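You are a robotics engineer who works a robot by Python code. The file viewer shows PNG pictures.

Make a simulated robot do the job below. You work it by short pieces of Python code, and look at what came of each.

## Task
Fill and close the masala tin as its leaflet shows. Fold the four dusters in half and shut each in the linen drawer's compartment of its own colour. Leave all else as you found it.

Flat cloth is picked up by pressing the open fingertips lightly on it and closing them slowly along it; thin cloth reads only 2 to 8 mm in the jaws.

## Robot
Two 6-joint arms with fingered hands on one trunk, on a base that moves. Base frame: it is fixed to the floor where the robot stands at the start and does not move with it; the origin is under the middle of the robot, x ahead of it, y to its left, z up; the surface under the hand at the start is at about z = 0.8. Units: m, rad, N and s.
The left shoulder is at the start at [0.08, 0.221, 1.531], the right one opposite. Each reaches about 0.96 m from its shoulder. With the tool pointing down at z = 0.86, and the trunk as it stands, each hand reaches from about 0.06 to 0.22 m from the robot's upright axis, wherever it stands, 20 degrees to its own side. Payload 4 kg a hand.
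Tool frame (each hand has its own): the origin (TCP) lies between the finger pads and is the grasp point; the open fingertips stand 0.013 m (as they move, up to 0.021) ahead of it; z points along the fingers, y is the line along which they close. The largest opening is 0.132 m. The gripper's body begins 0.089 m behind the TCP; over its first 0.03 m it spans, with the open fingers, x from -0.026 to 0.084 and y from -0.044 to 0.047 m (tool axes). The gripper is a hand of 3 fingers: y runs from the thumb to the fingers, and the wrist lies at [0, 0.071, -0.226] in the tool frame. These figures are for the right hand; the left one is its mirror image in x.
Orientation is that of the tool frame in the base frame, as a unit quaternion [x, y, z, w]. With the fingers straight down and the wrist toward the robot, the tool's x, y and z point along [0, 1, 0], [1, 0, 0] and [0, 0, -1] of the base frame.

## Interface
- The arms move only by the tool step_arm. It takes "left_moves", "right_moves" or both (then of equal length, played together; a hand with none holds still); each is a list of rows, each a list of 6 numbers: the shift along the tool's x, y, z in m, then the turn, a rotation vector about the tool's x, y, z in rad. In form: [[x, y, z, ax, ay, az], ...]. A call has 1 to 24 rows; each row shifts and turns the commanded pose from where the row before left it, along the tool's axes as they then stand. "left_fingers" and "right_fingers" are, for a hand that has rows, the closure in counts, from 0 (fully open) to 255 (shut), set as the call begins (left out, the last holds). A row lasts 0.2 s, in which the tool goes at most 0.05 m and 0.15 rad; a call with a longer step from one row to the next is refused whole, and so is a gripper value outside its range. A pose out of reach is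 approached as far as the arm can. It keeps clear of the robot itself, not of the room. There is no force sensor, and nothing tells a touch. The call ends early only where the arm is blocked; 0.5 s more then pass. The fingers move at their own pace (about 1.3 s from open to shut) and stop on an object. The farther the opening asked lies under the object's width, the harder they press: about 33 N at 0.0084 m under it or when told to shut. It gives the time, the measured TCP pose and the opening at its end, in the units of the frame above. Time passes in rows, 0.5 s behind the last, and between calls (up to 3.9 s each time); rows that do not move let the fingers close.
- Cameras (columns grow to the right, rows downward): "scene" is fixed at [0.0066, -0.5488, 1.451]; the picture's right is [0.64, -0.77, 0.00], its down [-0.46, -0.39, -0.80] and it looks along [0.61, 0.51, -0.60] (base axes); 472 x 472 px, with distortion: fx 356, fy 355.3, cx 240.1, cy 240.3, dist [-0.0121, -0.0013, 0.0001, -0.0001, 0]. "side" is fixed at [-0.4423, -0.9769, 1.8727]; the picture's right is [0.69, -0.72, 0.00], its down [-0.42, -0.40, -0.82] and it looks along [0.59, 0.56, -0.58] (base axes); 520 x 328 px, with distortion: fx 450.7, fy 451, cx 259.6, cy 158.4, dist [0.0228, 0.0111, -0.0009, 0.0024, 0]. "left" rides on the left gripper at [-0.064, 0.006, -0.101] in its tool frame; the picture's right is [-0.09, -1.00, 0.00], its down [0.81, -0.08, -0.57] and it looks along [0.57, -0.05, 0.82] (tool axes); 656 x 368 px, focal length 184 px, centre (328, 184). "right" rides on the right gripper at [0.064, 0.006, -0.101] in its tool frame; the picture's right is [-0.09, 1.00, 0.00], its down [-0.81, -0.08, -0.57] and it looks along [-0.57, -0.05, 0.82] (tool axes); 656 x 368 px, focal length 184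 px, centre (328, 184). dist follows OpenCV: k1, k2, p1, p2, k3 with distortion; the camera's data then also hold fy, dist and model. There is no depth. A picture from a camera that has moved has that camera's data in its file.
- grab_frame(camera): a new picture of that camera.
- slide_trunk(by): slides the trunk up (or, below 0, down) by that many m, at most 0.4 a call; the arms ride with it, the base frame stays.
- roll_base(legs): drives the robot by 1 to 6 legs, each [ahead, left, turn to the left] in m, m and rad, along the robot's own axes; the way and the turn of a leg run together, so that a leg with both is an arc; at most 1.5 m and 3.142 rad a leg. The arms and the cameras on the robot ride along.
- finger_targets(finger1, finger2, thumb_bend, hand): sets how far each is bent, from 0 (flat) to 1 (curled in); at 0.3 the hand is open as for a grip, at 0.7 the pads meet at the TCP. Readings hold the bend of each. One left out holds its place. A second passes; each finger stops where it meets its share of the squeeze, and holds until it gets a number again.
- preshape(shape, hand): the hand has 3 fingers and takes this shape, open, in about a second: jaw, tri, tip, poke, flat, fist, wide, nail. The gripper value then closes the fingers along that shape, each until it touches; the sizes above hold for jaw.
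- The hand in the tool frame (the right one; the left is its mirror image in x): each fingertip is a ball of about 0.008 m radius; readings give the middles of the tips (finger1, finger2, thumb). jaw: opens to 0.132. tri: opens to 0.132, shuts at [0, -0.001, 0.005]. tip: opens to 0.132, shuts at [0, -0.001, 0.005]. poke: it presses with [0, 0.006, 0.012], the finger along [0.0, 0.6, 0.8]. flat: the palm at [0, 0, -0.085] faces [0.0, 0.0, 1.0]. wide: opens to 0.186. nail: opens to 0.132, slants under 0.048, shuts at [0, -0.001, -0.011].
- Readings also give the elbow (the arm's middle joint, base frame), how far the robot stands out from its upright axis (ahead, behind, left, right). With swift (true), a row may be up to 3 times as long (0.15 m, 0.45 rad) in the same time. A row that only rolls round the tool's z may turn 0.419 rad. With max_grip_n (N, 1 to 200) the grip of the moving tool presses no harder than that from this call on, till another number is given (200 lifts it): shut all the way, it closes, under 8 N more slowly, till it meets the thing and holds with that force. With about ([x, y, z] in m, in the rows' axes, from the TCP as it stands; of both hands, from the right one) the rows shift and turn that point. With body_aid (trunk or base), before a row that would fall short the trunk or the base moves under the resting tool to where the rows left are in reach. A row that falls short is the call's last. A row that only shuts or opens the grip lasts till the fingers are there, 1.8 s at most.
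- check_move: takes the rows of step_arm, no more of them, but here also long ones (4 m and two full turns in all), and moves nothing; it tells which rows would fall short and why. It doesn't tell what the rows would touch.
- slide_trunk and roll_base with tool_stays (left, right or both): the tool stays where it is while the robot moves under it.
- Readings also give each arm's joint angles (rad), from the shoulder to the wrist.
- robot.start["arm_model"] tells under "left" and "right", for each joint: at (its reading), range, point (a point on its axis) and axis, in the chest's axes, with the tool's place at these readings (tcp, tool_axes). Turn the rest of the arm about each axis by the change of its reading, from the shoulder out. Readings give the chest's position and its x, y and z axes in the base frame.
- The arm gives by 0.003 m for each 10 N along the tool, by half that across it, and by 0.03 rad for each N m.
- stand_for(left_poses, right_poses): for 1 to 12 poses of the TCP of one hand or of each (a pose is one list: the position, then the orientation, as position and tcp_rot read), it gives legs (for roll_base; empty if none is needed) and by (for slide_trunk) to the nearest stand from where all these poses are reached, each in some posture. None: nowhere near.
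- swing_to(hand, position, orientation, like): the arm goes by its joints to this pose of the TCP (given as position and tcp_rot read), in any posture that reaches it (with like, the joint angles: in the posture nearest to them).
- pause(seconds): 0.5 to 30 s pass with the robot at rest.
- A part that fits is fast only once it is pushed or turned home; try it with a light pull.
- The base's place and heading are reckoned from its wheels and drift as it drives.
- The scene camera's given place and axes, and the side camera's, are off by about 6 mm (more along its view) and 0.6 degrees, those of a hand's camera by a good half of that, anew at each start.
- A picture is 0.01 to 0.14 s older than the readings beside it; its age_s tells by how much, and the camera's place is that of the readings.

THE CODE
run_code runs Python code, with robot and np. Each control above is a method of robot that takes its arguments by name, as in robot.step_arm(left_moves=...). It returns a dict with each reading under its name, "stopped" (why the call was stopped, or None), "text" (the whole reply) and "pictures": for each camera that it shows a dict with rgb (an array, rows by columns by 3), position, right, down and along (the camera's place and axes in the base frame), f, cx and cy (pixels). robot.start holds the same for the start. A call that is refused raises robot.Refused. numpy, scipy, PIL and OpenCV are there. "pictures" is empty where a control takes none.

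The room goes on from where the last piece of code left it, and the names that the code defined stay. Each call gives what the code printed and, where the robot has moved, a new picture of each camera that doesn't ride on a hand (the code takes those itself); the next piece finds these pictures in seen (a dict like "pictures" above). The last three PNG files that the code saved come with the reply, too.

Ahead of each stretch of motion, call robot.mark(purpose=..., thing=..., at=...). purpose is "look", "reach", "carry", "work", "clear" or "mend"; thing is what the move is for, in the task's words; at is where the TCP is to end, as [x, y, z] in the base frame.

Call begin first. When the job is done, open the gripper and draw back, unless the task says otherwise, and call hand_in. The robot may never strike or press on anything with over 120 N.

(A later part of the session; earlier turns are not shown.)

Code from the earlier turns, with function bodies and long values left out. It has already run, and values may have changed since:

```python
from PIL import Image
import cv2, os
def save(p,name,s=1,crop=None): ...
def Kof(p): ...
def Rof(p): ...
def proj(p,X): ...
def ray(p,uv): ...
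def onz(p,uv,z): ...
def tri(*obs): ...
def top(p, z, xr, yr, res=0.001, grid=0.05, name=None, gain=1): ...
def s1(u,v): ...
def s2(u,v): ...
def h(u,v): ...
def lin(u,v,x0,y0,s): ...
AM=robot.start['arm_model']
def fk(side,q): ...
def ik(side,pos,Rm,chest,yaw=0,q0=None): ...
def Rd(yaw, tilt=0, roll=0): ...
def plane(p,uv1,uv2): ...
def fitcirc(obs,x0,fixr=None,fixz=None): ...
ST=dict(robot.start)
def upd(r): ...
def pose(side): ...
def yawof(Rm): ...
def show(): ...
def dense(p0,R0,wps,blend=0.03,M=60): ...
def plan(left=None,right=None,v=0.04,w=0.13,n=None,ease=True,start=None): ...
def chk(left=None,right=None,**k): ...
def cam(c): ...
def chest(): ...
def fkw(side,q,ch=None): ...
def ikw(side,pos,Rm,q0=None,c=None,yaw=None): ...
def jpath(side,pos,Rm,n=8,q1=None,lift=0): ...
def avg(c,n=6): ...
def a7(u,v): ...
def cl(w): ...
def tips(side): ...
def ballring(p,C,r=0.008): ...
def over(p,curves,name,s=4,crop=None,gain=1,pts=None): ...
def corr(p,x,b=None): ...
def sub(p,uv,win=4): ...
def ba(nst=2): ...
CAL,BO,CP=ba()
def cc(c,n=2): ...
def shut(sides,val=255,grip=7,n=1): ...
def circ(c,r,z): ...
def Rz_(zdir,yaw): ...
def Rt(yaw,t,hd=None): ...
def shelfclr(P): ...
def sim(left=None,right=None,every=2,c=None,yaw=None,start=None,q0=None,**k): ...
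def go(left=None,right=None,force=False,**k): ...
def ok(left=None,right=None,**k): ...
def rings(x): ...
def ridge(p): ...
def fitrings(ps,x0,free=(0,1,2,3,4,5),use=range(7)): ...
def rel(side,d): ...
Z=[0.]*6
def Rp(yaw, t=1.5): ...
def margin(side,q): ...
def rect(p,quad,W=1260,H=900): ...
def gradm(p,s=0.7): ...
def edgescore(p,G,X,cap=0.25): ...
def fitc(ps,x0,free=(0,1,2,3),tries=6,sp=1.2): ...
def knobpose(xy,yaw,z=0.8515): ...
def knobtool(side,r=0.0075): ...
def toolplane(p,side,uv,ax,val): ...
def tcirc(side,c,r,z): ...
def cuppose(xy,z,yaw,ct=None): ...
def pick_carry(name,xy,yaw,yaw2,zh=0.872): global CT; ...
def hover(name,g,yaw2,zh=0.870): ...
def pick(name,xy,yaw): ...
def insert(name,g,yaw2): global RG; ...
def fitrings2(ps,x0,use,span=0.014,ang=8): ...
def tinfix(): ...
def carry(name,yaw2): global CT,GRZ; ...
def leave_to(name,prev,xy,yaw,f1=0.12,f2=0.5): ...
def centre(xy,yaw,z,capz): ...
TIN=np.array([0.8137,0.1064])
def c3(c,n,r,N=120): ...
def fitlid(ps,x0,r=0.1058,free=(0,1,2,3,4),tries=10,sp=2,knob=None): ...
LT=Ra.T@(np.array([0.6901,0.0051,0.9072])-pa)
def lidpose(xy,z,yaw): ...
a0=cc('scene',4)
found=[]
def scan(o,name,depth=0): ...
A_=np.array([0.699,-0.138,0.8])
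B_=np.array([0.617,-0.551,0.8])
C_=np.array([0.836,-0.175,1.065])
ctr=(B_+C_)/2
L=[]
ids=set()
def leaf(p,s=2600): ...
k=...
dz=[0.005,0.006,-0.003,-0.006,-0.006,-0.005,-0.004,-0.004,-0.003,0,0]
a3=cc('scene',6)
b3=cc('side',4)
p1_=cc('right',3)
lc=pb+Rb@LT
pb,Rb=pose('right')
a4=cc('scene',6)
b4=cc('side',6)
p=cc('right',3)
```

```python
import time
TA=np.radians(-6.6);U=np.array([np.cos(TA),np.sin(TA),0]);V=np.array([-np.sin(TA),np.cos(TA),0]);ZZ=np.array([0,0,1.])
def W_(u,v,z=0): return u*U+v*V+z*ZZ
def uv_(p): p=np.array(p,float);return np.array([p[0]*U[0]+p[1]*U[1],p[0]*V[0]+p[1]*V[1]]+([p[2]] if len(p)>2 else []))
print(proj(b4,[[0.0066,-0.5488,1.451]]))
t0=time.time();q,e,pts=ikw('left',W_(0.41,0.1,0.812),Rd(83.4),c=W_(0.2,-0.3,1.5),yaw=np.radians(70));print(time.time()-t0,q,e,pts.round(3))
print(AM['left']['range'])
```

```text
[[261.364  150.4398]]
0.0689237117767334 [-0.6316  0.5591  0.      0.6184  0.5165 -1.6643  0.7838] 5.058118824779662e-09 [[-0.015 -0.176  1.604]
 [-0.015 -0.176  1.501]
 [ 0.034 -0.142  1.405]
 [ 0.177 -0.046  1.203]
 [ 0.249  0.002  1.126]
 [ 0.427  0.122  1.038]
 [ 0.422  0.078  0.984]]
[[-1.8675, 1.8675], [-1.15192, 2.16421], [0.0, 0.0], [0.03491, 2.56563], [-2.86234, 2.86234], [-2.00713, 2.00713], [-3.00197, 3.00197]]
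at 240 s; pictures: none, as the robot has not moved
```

```python
def chain(pts,P,Rm): return np.vstack([np.linspace(pts[1],pts[3],6),np.linspace(pts[3],pts[4],3),np.linspace(pts[4],pts[5],6),np.linspace(pts[5],P-0.11*Rm[:,2],4)])
def ev(bu,bv,th,cz,PL,RL,PR,RR):
    c=W_(bu,bv,cz);yw=np.radians(th)+TA;o=[]
    for s,P,Rm in(('left',PL,RL),('right',PR,RR)):
        q,e,pts=ik(s,P,Rm,c,yw,[0,0.4,0,1.0,0,-1.5,0]);o.append((q,e,pts,chain(pts,P,Rm)))
    d=np.linalg.norm(o[0][3][:,None]-o[1][3][None],axis=2).min()
    return max(o[0][1],o[1][1]),d,o
t0=time.time()
for th,bu in((30,-0.05),(45,0.05),(60,0.12),(75,0.2),(90,0.25),(90,0.35)):
  for cz in (1.45,1.56):
    s=''
    for d in (0.15,0.25,0.35,0.45,0.55):
        e,dd,o=ev(bu,-d,th,cz,W_(0.415,0,0.812),Rd(83.4),W_(0.615,0,0.812),Rd(83.4))
        s+=' | d%.2f e%3d aa%.2f j6 %.1f %.1f j4 %.1f %.1f'%(d,e*1e3,dd,o[0][0][5],o[1][0][5],o[0][0][3],o[1][0][3]) if e<0.002 else ' | d%.2f x %d %d'%(d,o[0][1]*1e3,o[1][1]*1e3)
    print('pick',th,bu,cz,s)
print(time.time()-t0)
```

```text
pick 30 -0.05 1.45  | d0.15 x 0 14 | d0.25 x 0 51 | d0.35 x 0 95 | d0.45 x 0 145 | d0.55 x 29 201
pick 30 -0.05 1.56  | d0.15 x 6 62 | d0.25 x 11 99 | d0.35 x 25 143 | d0.45 x 47 193 | d0.55 x 78 248
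pick 45 0.05 1.45  | d0.15 e  0 aa0.13 j6 -1.5 -2.0 j4 1.3 1.2 | d0.25 e  0 aa0.16 j6 -1.7 -1.9 j4 1.2 0.8 | d0.35 x 0 23 | d0.45 x 0 72 | d0.55 x 17 127
pick 45 0.05 1.56  | d0.15 e  0 aa0.15 j6 -1.2 -1.6 j4 0.7 0.6 | d0.25 x 0 28 | d0.35 x 8 70 | d0.45 x 33 119 | d0.55 x 66 174
pick 60 0.12 1.45  | d0.15 x 0 7 | d0.25 x 0 16 | d0.35 e  0 aa0.17 j6 -1.8 -2.0 j4 1.1 0.9 | d0.45 x 0 18 | d0.55 x 22 71
pick 60 0.12 1.56  | d0.15 e  0 aa0.15 j6 -1.3 -1.7 j4 0.8 1.1 | d0.25 e  0 aa0.17 j6 -1.4 -1.7 j4 0.7 0.8 | d0.35 x 6 19 | d0.45 x 35 66 | d0.55 x 70 118
pick 75 0.2 1.45  | d0.15 x 0 9 | d0.25 x 0 29 | d0.35 x 0 34 | d0.45 x 0 9 | d0.55 x 26 22
pick 75 0.2 1.56  | d0.15 e  0 aa0.16 j6 -1.4 -1.8 j4 1.0 1.4 | d0.25 e  0 aa0.18 j6 -1.5 -1.8 j4 0.8 1.2 | d0.35 e  1 aa0.19 j6 -1.4 -1.8 j4 0.2 0.8 | d0.45 x 34 19 | d0.55 x 74 69
pick 90 0.25 1.45  | d0.15 e  0 aa0.14 j6 -1.8 -2.0 j4 1.5 2.0 | d0.25 x 0 25 | d0.35 x 0 39 | d0.45 x 0 36 | d0.55 x 42 0
pick 90 0.25 1.56  | d0.15 e  0 aa0.15 j6 -1.5 -1.7 j4 1.0 1.6 | d0.25 e  0 aa0.18 j6 -1.5 -1.9 j4 0.8 1.4 | d0.35 x 9 0 | d0.45 x 46 0 | d0.55 x 90 33
pick 90 0.35 1.45  | d0.15 x 0 14 | d0.25 x 0 36 | d0.35 x 10 48 | d0.45 x 0 47 | d0.55 x 13 10
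pick 90 0.35 1.56  | d0.15 e  0 aa0.19 j6 -1.6 -1.8 j4 1.3 1.6 | d0.25 e  0 aa0.20 j6 -1.7 -1.9 j4 1.1 1.5 | d0.35 e  0 aa0.20 j6 -1.7 -1.9 j4 0.8 1.2 | d0.45 x 15 0 | d0.55 x 60 24
8.583028793334961
at 240 s; pictures: none, as the robot has not moved
```

```python
robot.mark(purpose='reach',thing='linen drawer',at=[0.42,0.42,0.72])
r=upd(robot.roll_base(legs=[[-0.326,-0.068,0]]));print(r['text'][:300]);show()
q=cc('left',3);p=cc('right',3);a,b=cc('scene',4),cc('side',4)
QL1,QR1=q,p
over(q,[],'a.png',2,None,1.6);over(p,[],'b.png',2,None,1.4)
over(b,[],'c.png',7,(100,110,280,250),2.2)
```

```text
time: 243.3
left_position: [0.243, 0.3317, 0.9724]
left_tcp_rot: [0.994, -0.112, -0.003, 0.001]
left_width: 0.0235
left_shape: tip
left_bend: [0.63, 0.63, 0.62]
left_fingertips: [[-0.0121, 0.0204, 0.0063], [0.0121, 0.0199, 0.0046], [0.0002, -0.0214, 0.0037]]
left_joint angles: [0.218, -0.161, 0.0, 2
left [0.243  0.3317 0.9724] yaw -102.9 z [-0.006 -0.001 -1.   ] w 0.0235 q [ 0.22 -0.16  0.    2.36 -0.64 -1.8  -2.3 ] elb [-0.0659, 0.1969, 1.0288]
right [ 0.4382 -0.0059  0.9576] yaw 145.2 z [-0.046  0.028 -0.999] w 0.0485 q [-0.55  0.39  0.    1.62 -0.6  -1.7  -2.15] elb [0.1122, -0.144, 1.0764]
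t 243.3 base [-0.1202, -0.0219, 0.007] chest [-0.1171, -0.021, 1.4064] stopped None
at 243 s; pictures: scene, side, a.png, b.png, c.png
```

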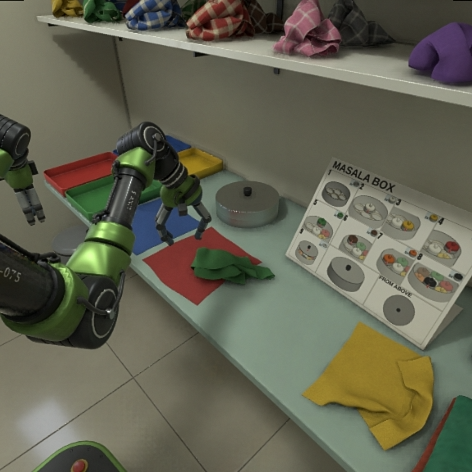

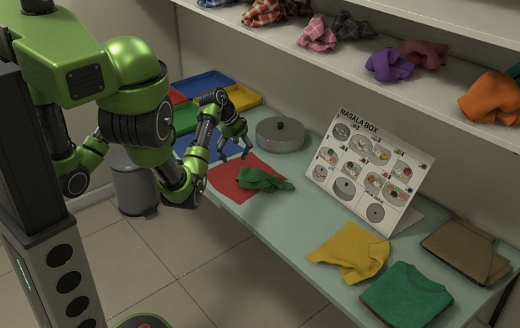

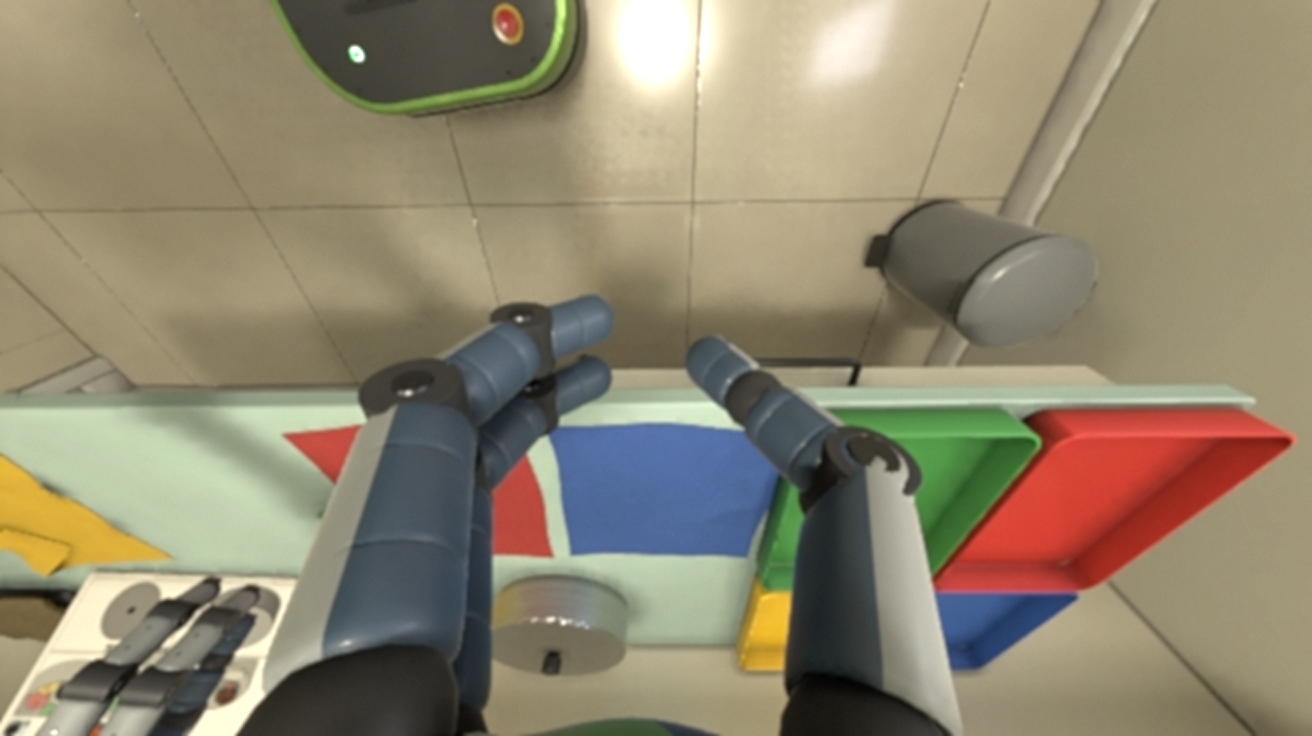

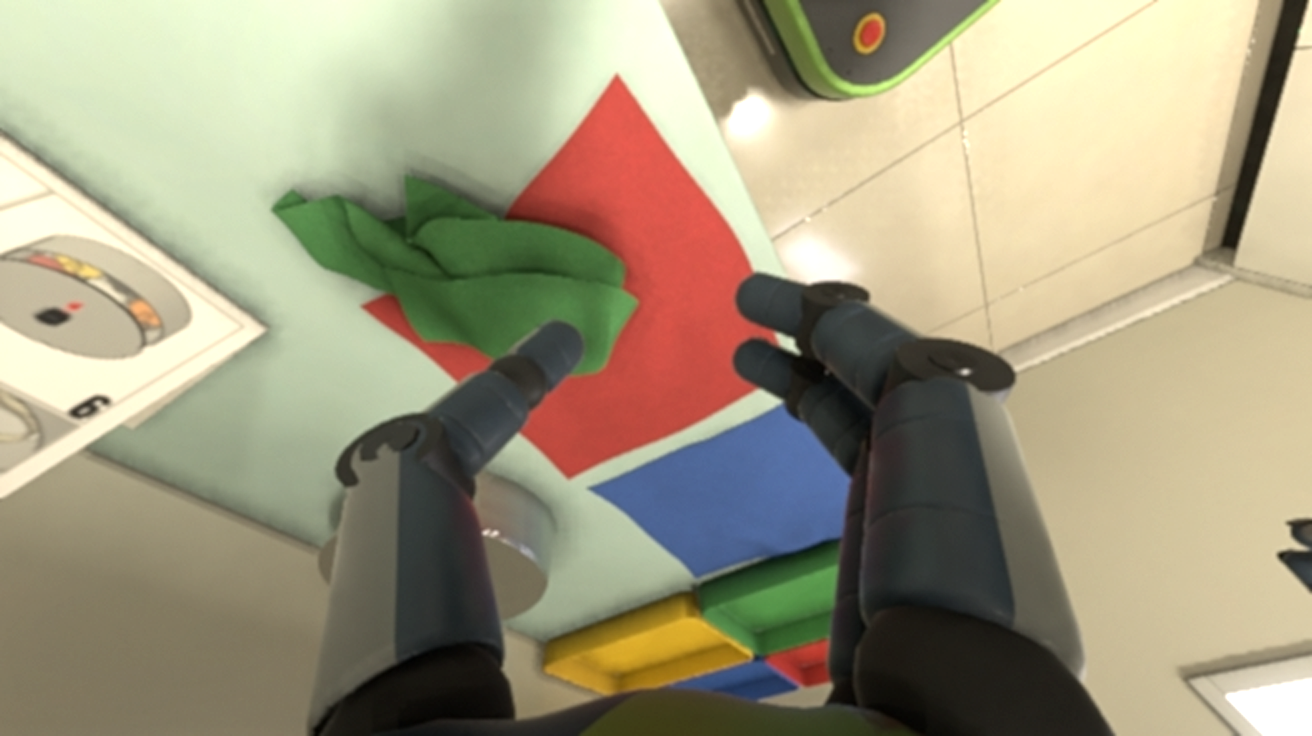

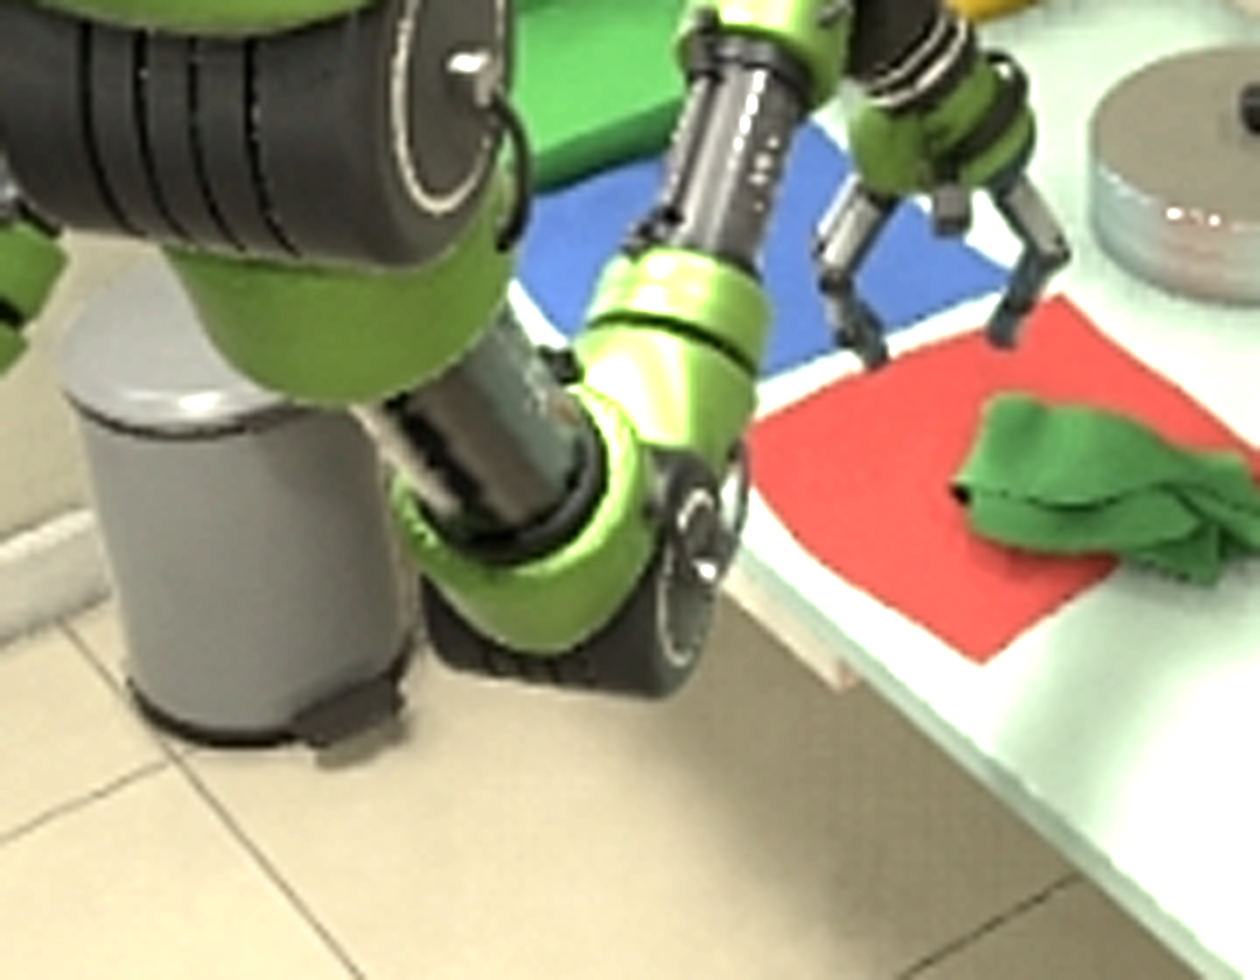

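```python
over(QL1,[],'a.png',5,(330,160,590,230),2.0)
over(CP['D'],[],'b.png',9,(110,110,240,220),2.2)
over(CP['S'],[],'c.png',7,(30,160,200,320),2.2)
# drift check with the table edge and duster corners
for nm,px in (('red NR',h(284,434)),('red FL',h(553,557)),('blue FR',h(571,553)),('blue FL',h(746,557))): print(nm,onz(QL1,px,0.802))
for nm,px in (('red NR',h(617,73)),('red FL',h(570,478)),('red FR',h(361,307)),('blue FR',h(587,488)),('blue FL',h(696,577))): print('R',nm,onz(QR1,px,0.802))
```

```text
red NR [ 0.3991 -0.0753  0.802 ]
red FL [0.6659 0.1319 0.802 ]
blue FR [0.6585 0.1598 0.802 ]
blue FL [0.696  0.3993 0.802 ]
R red NR [ 0.3969 -0.0753  0.802 ]
R red FL [0.6616 0.1338 0.802 ]
R red FR [ 0.629  -0.0967  0.802 ]
R blue FR [0.6608 0.1574 0.802 ]
R blue FL [0.6936 0.4001 0.802 ]
at 243 s; pictures: a.png, b.png, c.png
```

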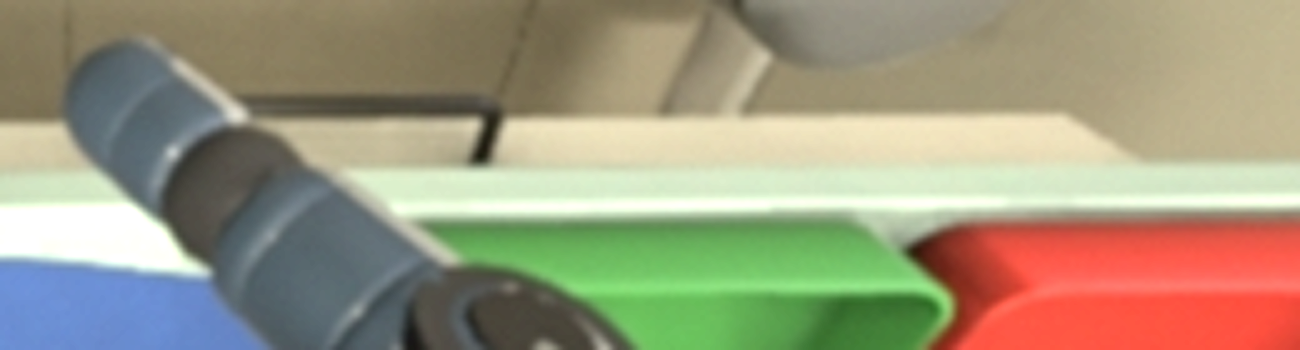

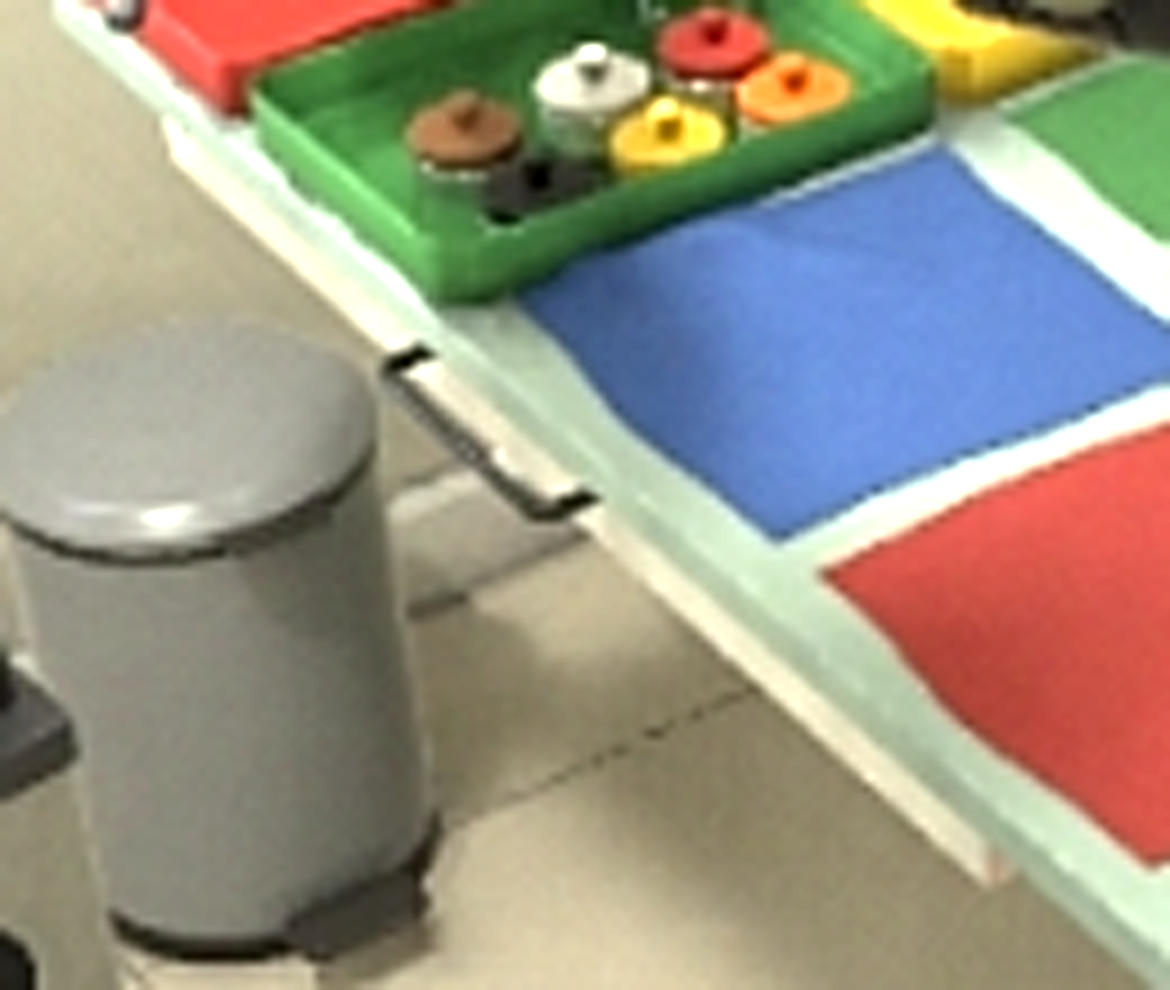

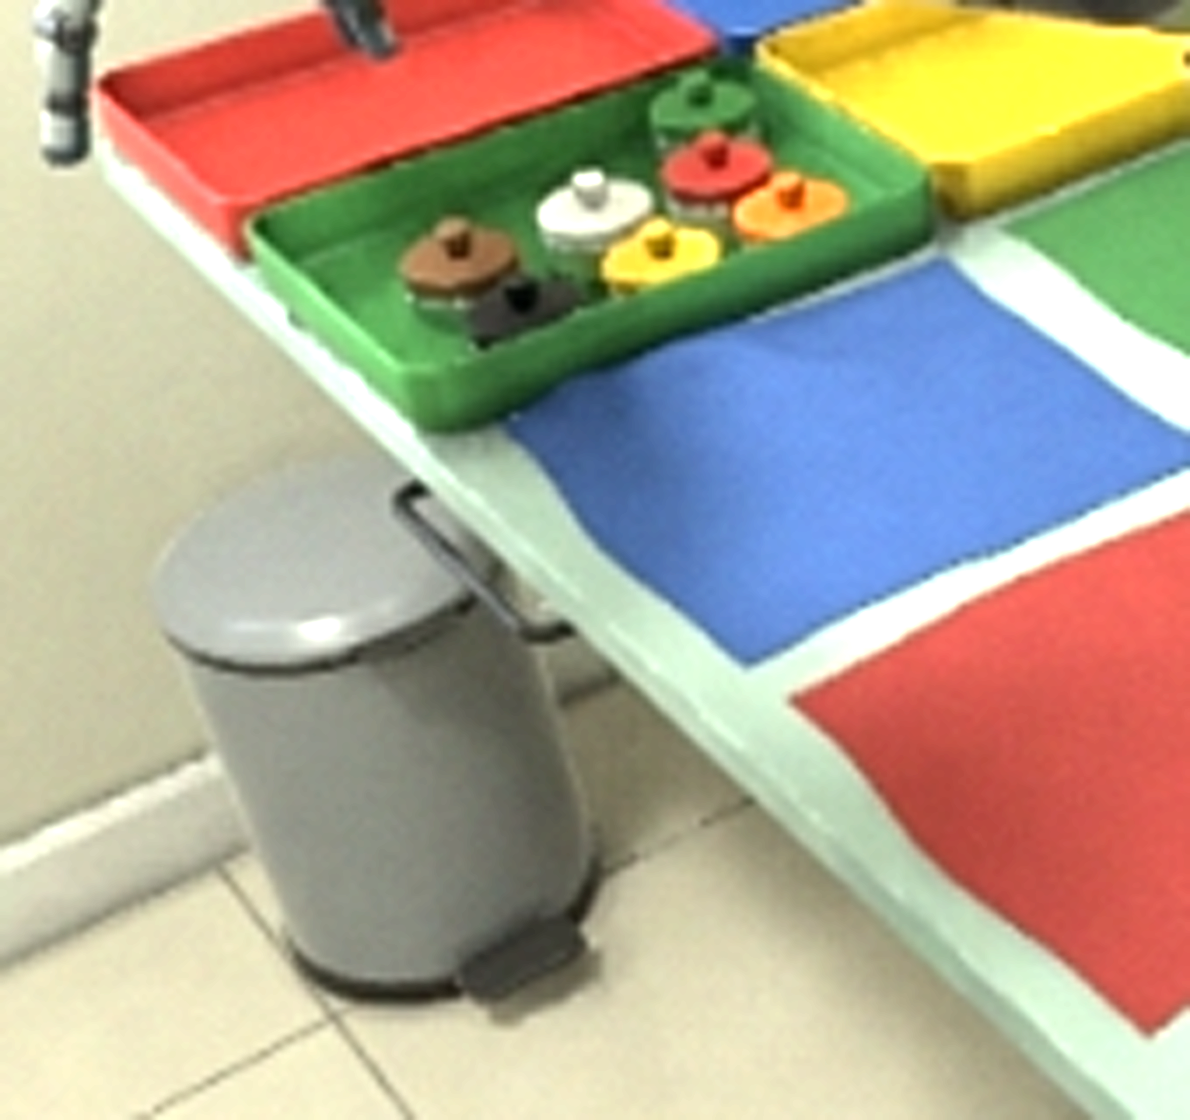

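```python
S_,D_=CP['S'],CP['D']
HL,res=tri((QL1,lin(491,105,330,160,5)),(D_,lin(392,366,110,110,9)),(S_,lin(402,500,30,160,7)));print('handle left',HL,uv_(HL),res)
for p_,px in((D_,lin(540,512,110,110,9)),(S_,lin(530,634,30,160,7))): x=onz(p_,px,HL[2]);print('handle right',x,uv_(x))
FLc,res=tri((QL1,lin(1066,114,330,160,5)),(D_,lin(172,160,110,110,9)));print('front left-bottom',FLc,uv_(FLc),res)
x=onz(D_,lin(985,887,110,110,9),FLc[2]);print('front right-bottom',x,uv_(x))
# post end
d=ray(QL1,lin(480,162,330,160,5))[0];x=onz(QL1,lin(480,162,330,160,5),HL[2]);print('post',uv_(x))
for px in (lin(800,218,330,160,5),lin(60,205,330,160,5)): print('table edge',uv_(onz(QL1,px,0.8)))
d=ray(QL1,lin(800,165,330,160,5))[0];c=QL1['position'];t=(0.3765-c@U)/(d@U);print('table underside',uv_(c+t*d))
```

```text
handle left [0.4381 0.5344 0.7253] [0.3738 0.5812 0.7253] [array([0.1, 0.9]), array([-0.2,  0.7]), array([-0.1, -0.4])]
handle right [0.4181 0.3847 0.7253] [0.3711 0.4302 0.7253]
handle right [0.4168 0.3859 0.7253] [0.3696 0.4312 0.7253]
front left-bottom [0.488  0.8133 0.7085] [0.3913 0.864  0.7085] [array([0.2, 0.5]), array([-0.1,  0.2])]
front right-bottom [0.3977 0.0464 0.7085] [0.3898 0.0918 0.7085]
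post [0.4037 0.5847 0.7253]
table edge [0.374  0.6665 0.8   ]
table edge [0.3658 0.3823 0.8   ]
table underside [0.3765 0.6931 0.7638]
at 243 s; pictures: none, as the robot has not moved
```

```python
p=cc('right',6);QR1=p
def enh(im,g=1.0):
    lab=cv2.cvtColor(im,cv2.COLOR_RGB2LAB);cla=cv2.createCLAHE(4.0,(3,3));lab[...,0]=cla.apply(lab[...,0]);return cv2.cvtColor(lab,cv2.COLOR_LAB2RGB)
Image.fromarray(enh(over(p,[],None,6,(125,70,335,200),1.6))).save('a.png')
a=cc('scene',8);Image.fromarray(enh(over(a,[],None,12,(182,238,282,295),2.0))).save('b.png')
Image.fromarray(enh(top(p,0.806,(0.40,0.66),(-0.22,0.08),0.0003,0.05,None,1.6))).save('c.png')
```

```text
at 243 s; pictures: a.png, b.png, c.png
```

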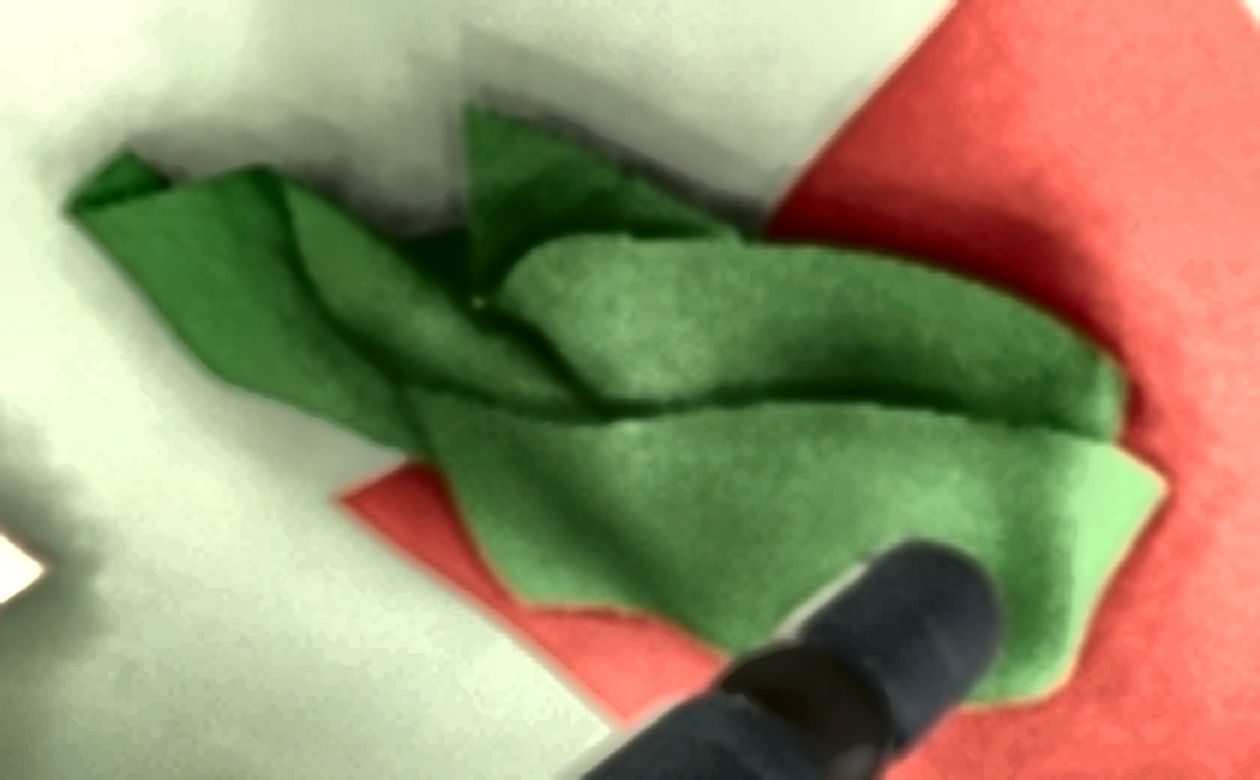

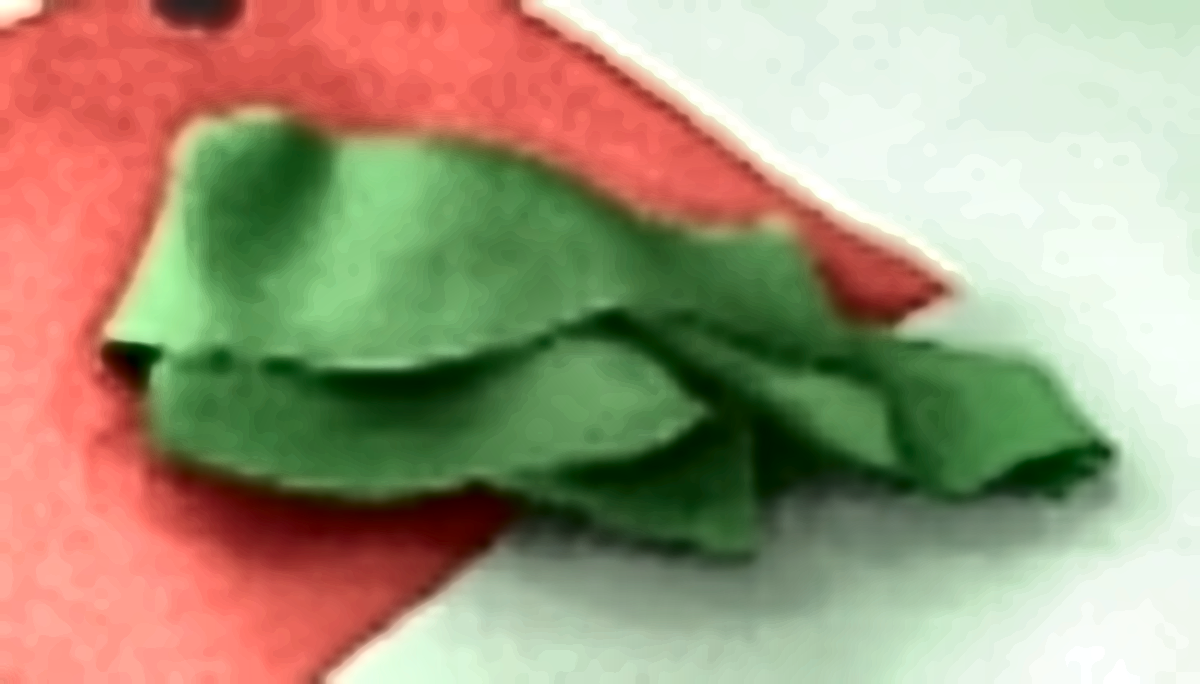

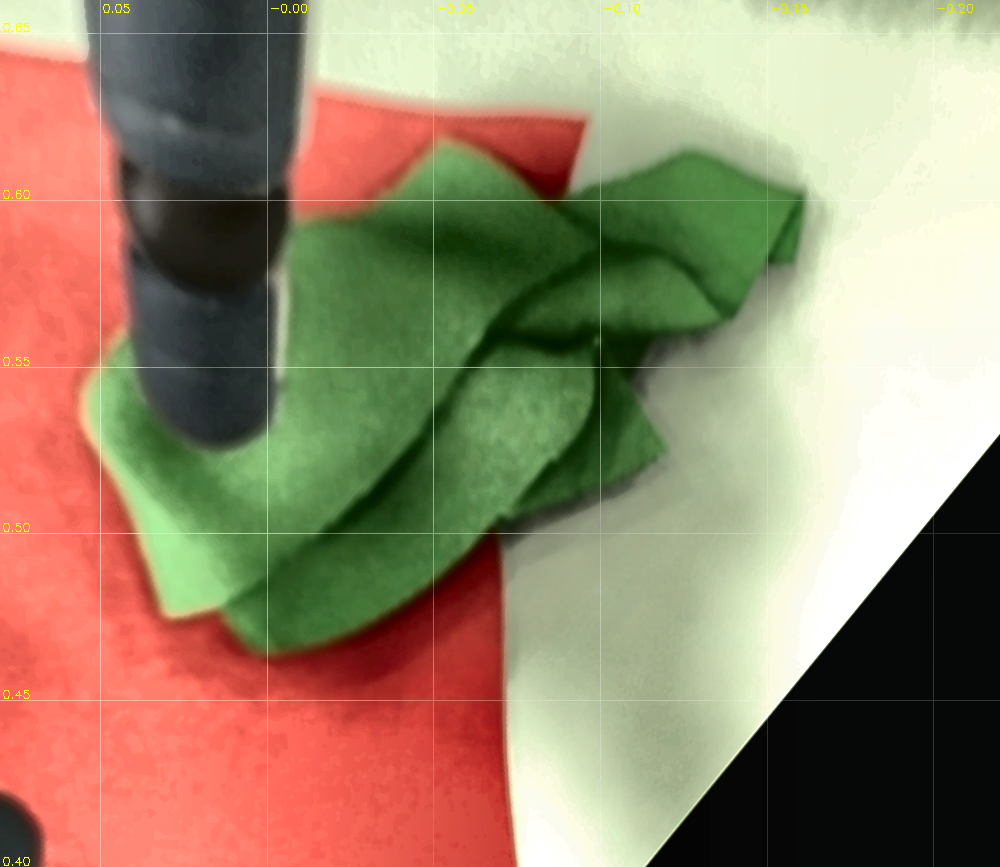

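```python
HV=0.495
RH=Rt(-6.6,84,-6.6);print(RH)
for u_,tl in ((0.31,84),(0.378,84),(0.3,84),(0.2,80),(0.12,70),(0.05,60),(0.05,84)):
    q,e,pts=ikw('left',W_(u_,HV,0.725),Rt(-6.6,tl,-6.6),q0=[1,0.2,0,0.8,0,-0.8,0]);print(u_,tl,np.delete(q,2).round(2),round(e,4),'el',pts[3].round(2),'wr',pts[5].round(2))
    q,e,pts=ikw('left',W_(u_,HV,0.725),Rt(-6.6,tl,-6.6),q0=[1,0.2,0,0.8,-1.5,0.8,1.5]);print('      ',np.delete(q,2).round(2),round(e,4))
WP=jpath('left',W_(0.30,HV,0.728),RH,n=8)
print(ok(WP))
```

```text
[[ 0.1149  0.1038  0.9879]
 [ 0.9934 -0.012  -0.1143]
 [ 0.      0.9945 -0.1045]]
0.31 84 [ 0.96  0.1   0.88  0.96 -0.84 -1.71] 0.0 el [0.   0.26 1.04] wr [0.15 0.48 0.82]
       [ 0.96  0.1   0.88 -2.18  0.84  1.43] 0.0
0.378 84 [ 0.8   0.24  0.7   1.03 -0.71 -1.67] 0.0 el [0.04 0.29 1.05] wr [0.22 0.47 0.82]
       [ 0.8   0.24  0.7  -2.11  0.71  1.47] 0.0
0.3 84 [ 0.99  0.09  0.9   0.96 -0.86 -1.72] 0.0 el [-0.    0.26  1.04] wr [0.14 0.48 0.82]
       [ 0.99  0.09  0.9  -2.18  0.86  1.42] 0.0
0.2 80 [ 1.26 -0.03  1.1   0.8  -1.08 -1.78] 0.0 el [-0.04  0.22  1.03] wr [0.05 0.49 0.83]
       [ 1.27 -0.03  1.1  -2.35  1.08  1.36] 0.0
0.12 70 [ 1.45 -0.1   1.3   0.55 -1.25 -1.77] 0.0 el [-0.04  0.2   1.03] wr [-0.01  0.5   0.87]
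       [ 1.45 -0.1   1.3  -2.59  1.25  1.37] 0.0
0.05 60 [ 1.59 -0.13  1.42  0.35 -1.36 -1.8 ] 0.0 el [-0.04  0.19  1.03] wr [-0.05  0.5   0.9 ]
       [ 1.59 -0.13  1.42 -2.79  1.36  1.34] 0.0
0.05 84 [ 1.77  0.03  0.97  0.73 -1.37 -2.18] 0.0 el [-0.05  0.25  1.03] wr [-0.11  0.51  0.82]
       [ 1.77  0.03  0.97 -2.41  1.37  0.96] 0.0
left goal q [ 0.99  0.08  0.    0.92  0.95 -0.87 -1.71] 0.0
   [0.2745 0.3319 0.9187] [ 0.03 -0.16 -0.99] wrist [0.25  0.297 1.154]
   [0.2998 0.3289 0.8694] [ 0.09 -0.33 -0.94] wrist [0.263 0.336 1.104]
   [0.3214 0.3259 0.8285] [ 0.2  -0.49 -0.85] wrist [0.264 0.374 1.054]
   [0.3408 0.3276 0.7978] [ 0.35 -0.61 -0.71] wrist [0.255 0.409 1.003]
   [0.3577 0.3393 0.7766] [ 0.54 -0.65 -0.54] wrist [0.236 0.439 0.953]
   [0.3693 0.3651 0.7612] [ 0.73 -0.58 -0.36] wrist [0.209 0.462 0.906]
   [0.3704 0.4056 0.7468] [ 0.9  -0.39 -0.21] wrist [0.175 0.477 0.861]
   [0.3549 0.4572 0.728 ] [ 0.99 -0.11 -0.1 ] wrist [0.138 0.482 0.821]
every row is in reach
at 243 s; pictures: scene, side
```

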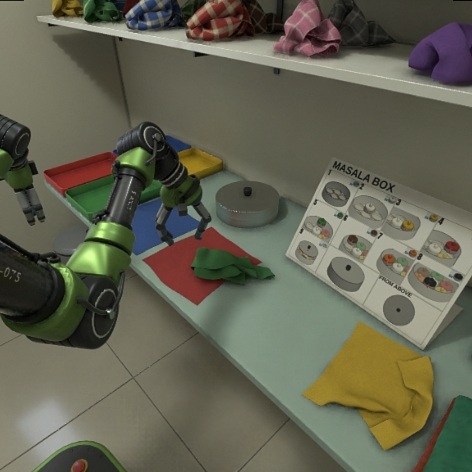

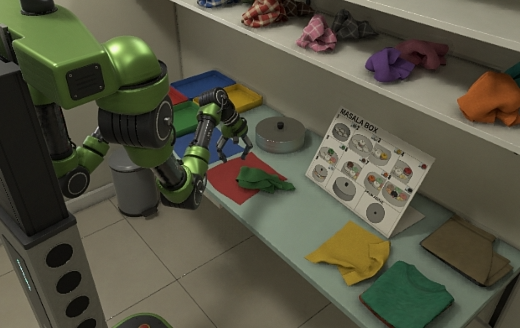

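```python
pl=pose('left')[0];pe=W_(0.315,HV,0.726)
WL=[(pl+(pe-pl)*t+[-0.015*np.sin(np.pi*t),0,-0.03*np.sin(np.pi*t)],WP[i][1]) for i,t in enumerate(np.linspace(0,1,9)[1:])]
sim(WL,None,every=3);print(ok(WL,w=0.145,v=0.045))
robot.mark(purpose='reach',thing='linen drawer handle',at=W_(0.378,HV,0.725).tolist())
go(WL,lf=cl(0.036),w=0.145,v=0.045);show()
q=cc('left',4);QL2=q
bar=np.array([W_(0.405,0.43,0.725),W_(0.372,0.43,0.725),W_(0.372,0.581,0.725),W_(0.405,0.581,0.725)])
edge=np.array([W_(0.3765,v,0.8) for v in np.linspace(0.3,0.95,20)])
over(q,[bar,edge,edge-[0,0,0.03]],'a.png',2,None,1.8)
over(q,[bar],'b.png',5,(220,40,440,260),2.2)
```

```text
l 0 [0.243 0.332 0.972] q [ 0.22 -0.16  2.34 -0.63 -1.79 -2.3 ] e 0.000 wr [0.23 0.26 1.2 ] el [-0.06  0.19  1.03] shelf 0.448
l 3 [0.261 0.359 0.9  ] q [ 0.52 -0.13  2.12 -0.24 -1.62 -2.29] e 0.000 wr [0.23 0.36 1.13] el [-0.05  0.19  1.03] shelf 0.475
l 6 [0.282 0.384 0.841] q [ 0.75 -0.06  1.82  0.09 -1.49 -2.25] e 0.000 wr [0.22 0.45 1.06] el [-0.03  0.21  1.03] shelf 0.526
l 9 [0.303 0.404 0.8  ] q [ 0.89  0.02  1.53  0.33 -1.37 -2.16] e 0.000 wr [0.2  0.5  0.99] el [-0.02  0.23  1.03] shelf 0.587
l 12 [0.325 0.422 0.77 ] q [ 0.98  0.07  1.26  0.54 -1.23 -2.03] e 0.000 wr [0.17 0.52 0.92] el [-0.01  0.25  1.04] shelf 0.646
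l 15 [0.347 0.439 0.747] q [ 1.    0.1   1.05  0.74 -1.06 -1.89] e 0.000 wr [0.16 0.51 0.86] el [-0.    0.26  1.04] shelf 0.686
l 18 [0.367 0.453 0.729] q [ 0.96  0.11  0.9   0.93 -0.87 -1.72] e 0.000 wr [0.15 0.49 0.82] el [0.   0.26 1.04] shelf 0.686
l 19 [0.37  0.456 0.726] q [ 0.95  0.11  0.88  0.96 -0.84 -1.7 ] e 0.000 wr [0.15 0.48 0.82] el [0.   0.26 1.04] shelf 0.686
every row is in reach
left 17 rows; at [0.3692 0.4556 0.7275] err mm [-0.6  0.1  1.5] deg 0.2 w 0.0351
left [0.3692 0.4556 0.7275] yaw -6.1 z [ 0.988 -0.116 -0.103] w 0.0351 q [ 0.95  0.09  0.    0.92  0.96 -0.85 -1.68] elb [0.0005, 0.259, 1.0351]
right [ 0.4377 -0.0058  0.9579] yaw 145.2 z [-0.046  0.028 -0.999] w 0.0485 q [-0.55  0.39  0.    1.63 -0.6  -1.7  -2.15] elb [0.1119, -0.1451, 1.0757]
t 248.0 base [-0.1202, -0.0219, 0.007] chest [-0.1185, -0.0196, 1.4063] stopped None
at 248 s; pictures: scene, side, a.png, b.png
```

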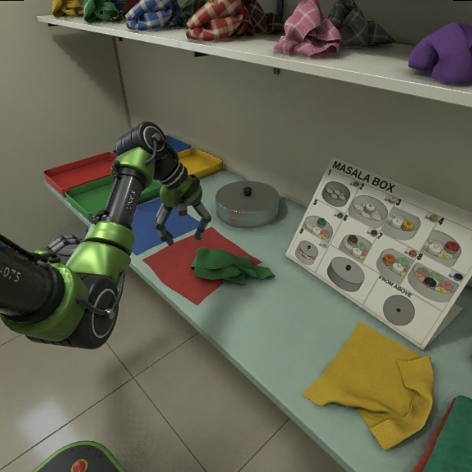

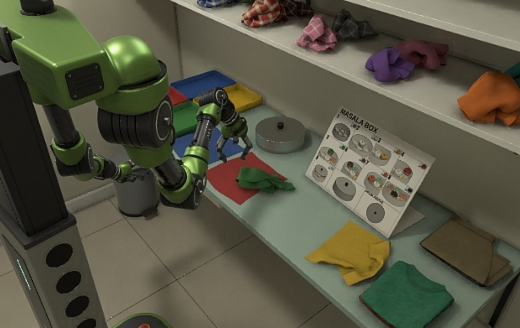

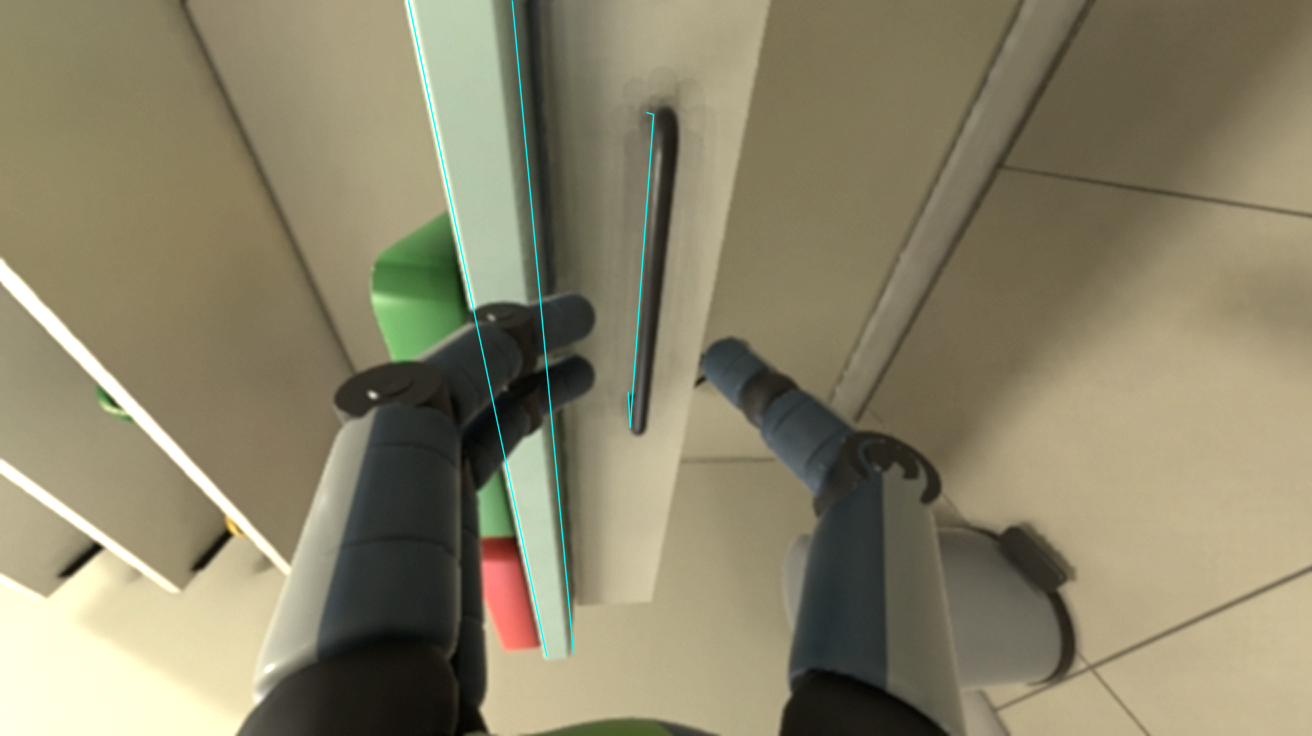

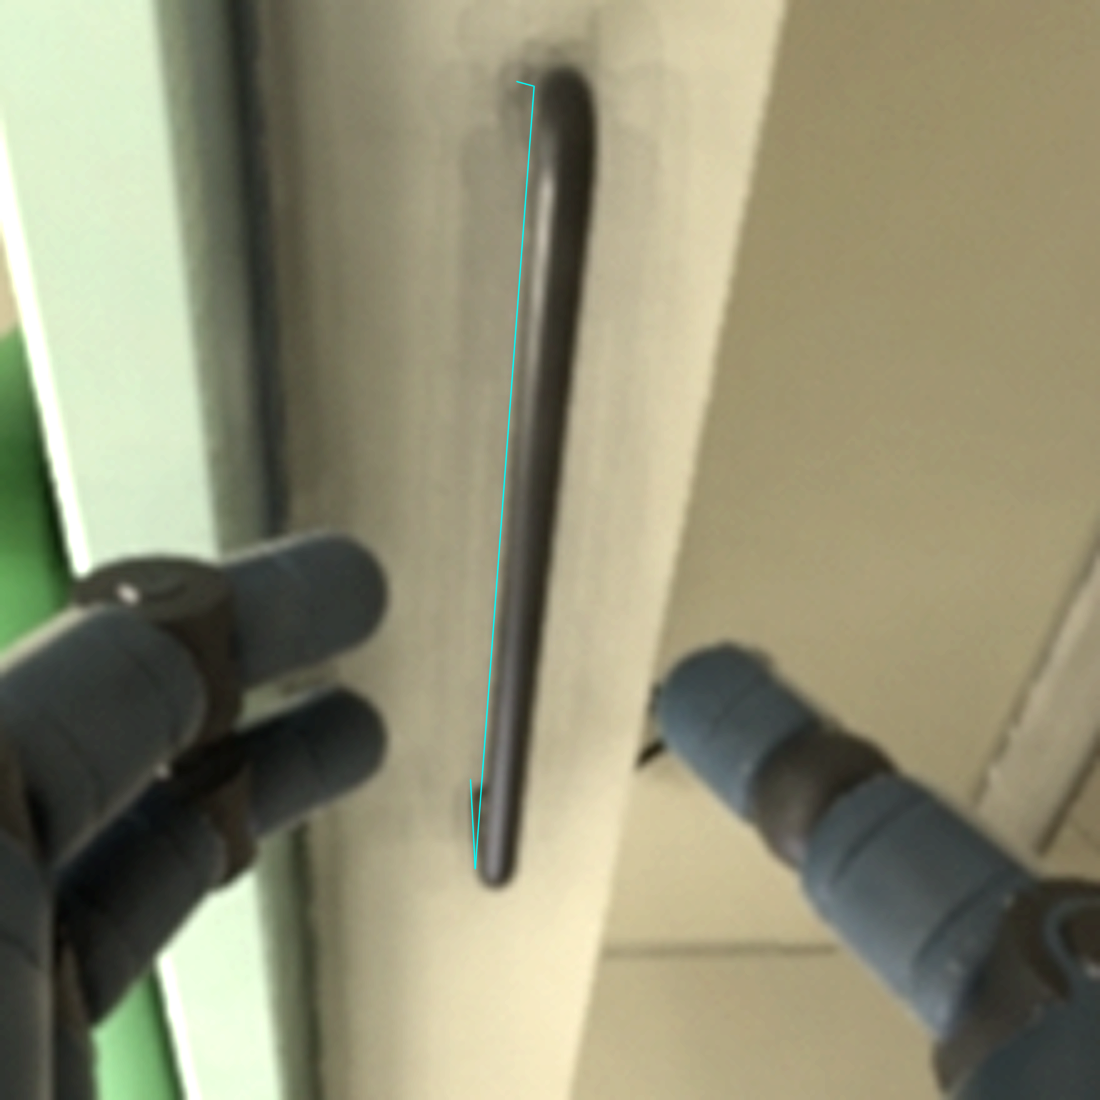

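```python
HL,res=tri((QL1,lin(491,105,330,160,5)),(QL2,lin(496,868,220,40,5)));print(uv_(HL),res)
d=ray(QL2,lin(535,480,220,40,5))[0];c=QL2['position'];t=(uv_(HL)[0]-c@U)/(d@U);mid=uv_(c+t*d);print('bar',mid)
for nm,px in (('front bottom',h(740,150)),('front top',h(548,150)),('front LB',h(652,600))):
    d=ray(QL2,px)[0];t=(0.408-c@U)/(d@U);print(nm,uv_(c+t*d))
print(uv_(tri((QL1,lin(1066,114,330,160,5)),(QL2,h(652,600)))[0]))
HZ=float(mid[2]);HU=float(np.clip(uv_(HL)[0],0.367,0.376))
tp=W_(HU+0.002,HV,HZ)
robot.mark(purpose='reach',thing='linen drawer handle',at=tp.tolist())
go([(W_(HU-0.03,HV,HZ),RH),(tp,RH)],n=5)
shut(['left'],255,grip=200)
q=cc('left',3);over(q,[],'b.png',4,(190,20,470,270),2.2)
```

```text
[0.3751 0.5839 0.7196] [array([ 0., -0.]), array([-0. , -0.1])]
bar [0.3751 0.4877 0.7192]
front bottom [0.408  0.4401 0.6806]
front top [0.408  0.4478 0.7667]
front LB [0.408  0.9    0.6799]
[0.4095 0.9026 0.6796]
left 5 rows; at [0.4308 0.448  0.7187] err mm [-0.7 -0.4 -0.5] deg 0.1 w 0.0351
left t 251.2 w 0.0011 [0.433  0.4478 0.7175] [[-0.0123, 0.0001, 0.0017], [0.0106, -0.0002, 0.0015], [0.0003, -0.0027, 0.0002]]
at 251 s; pictures: scene, side, b.png
```

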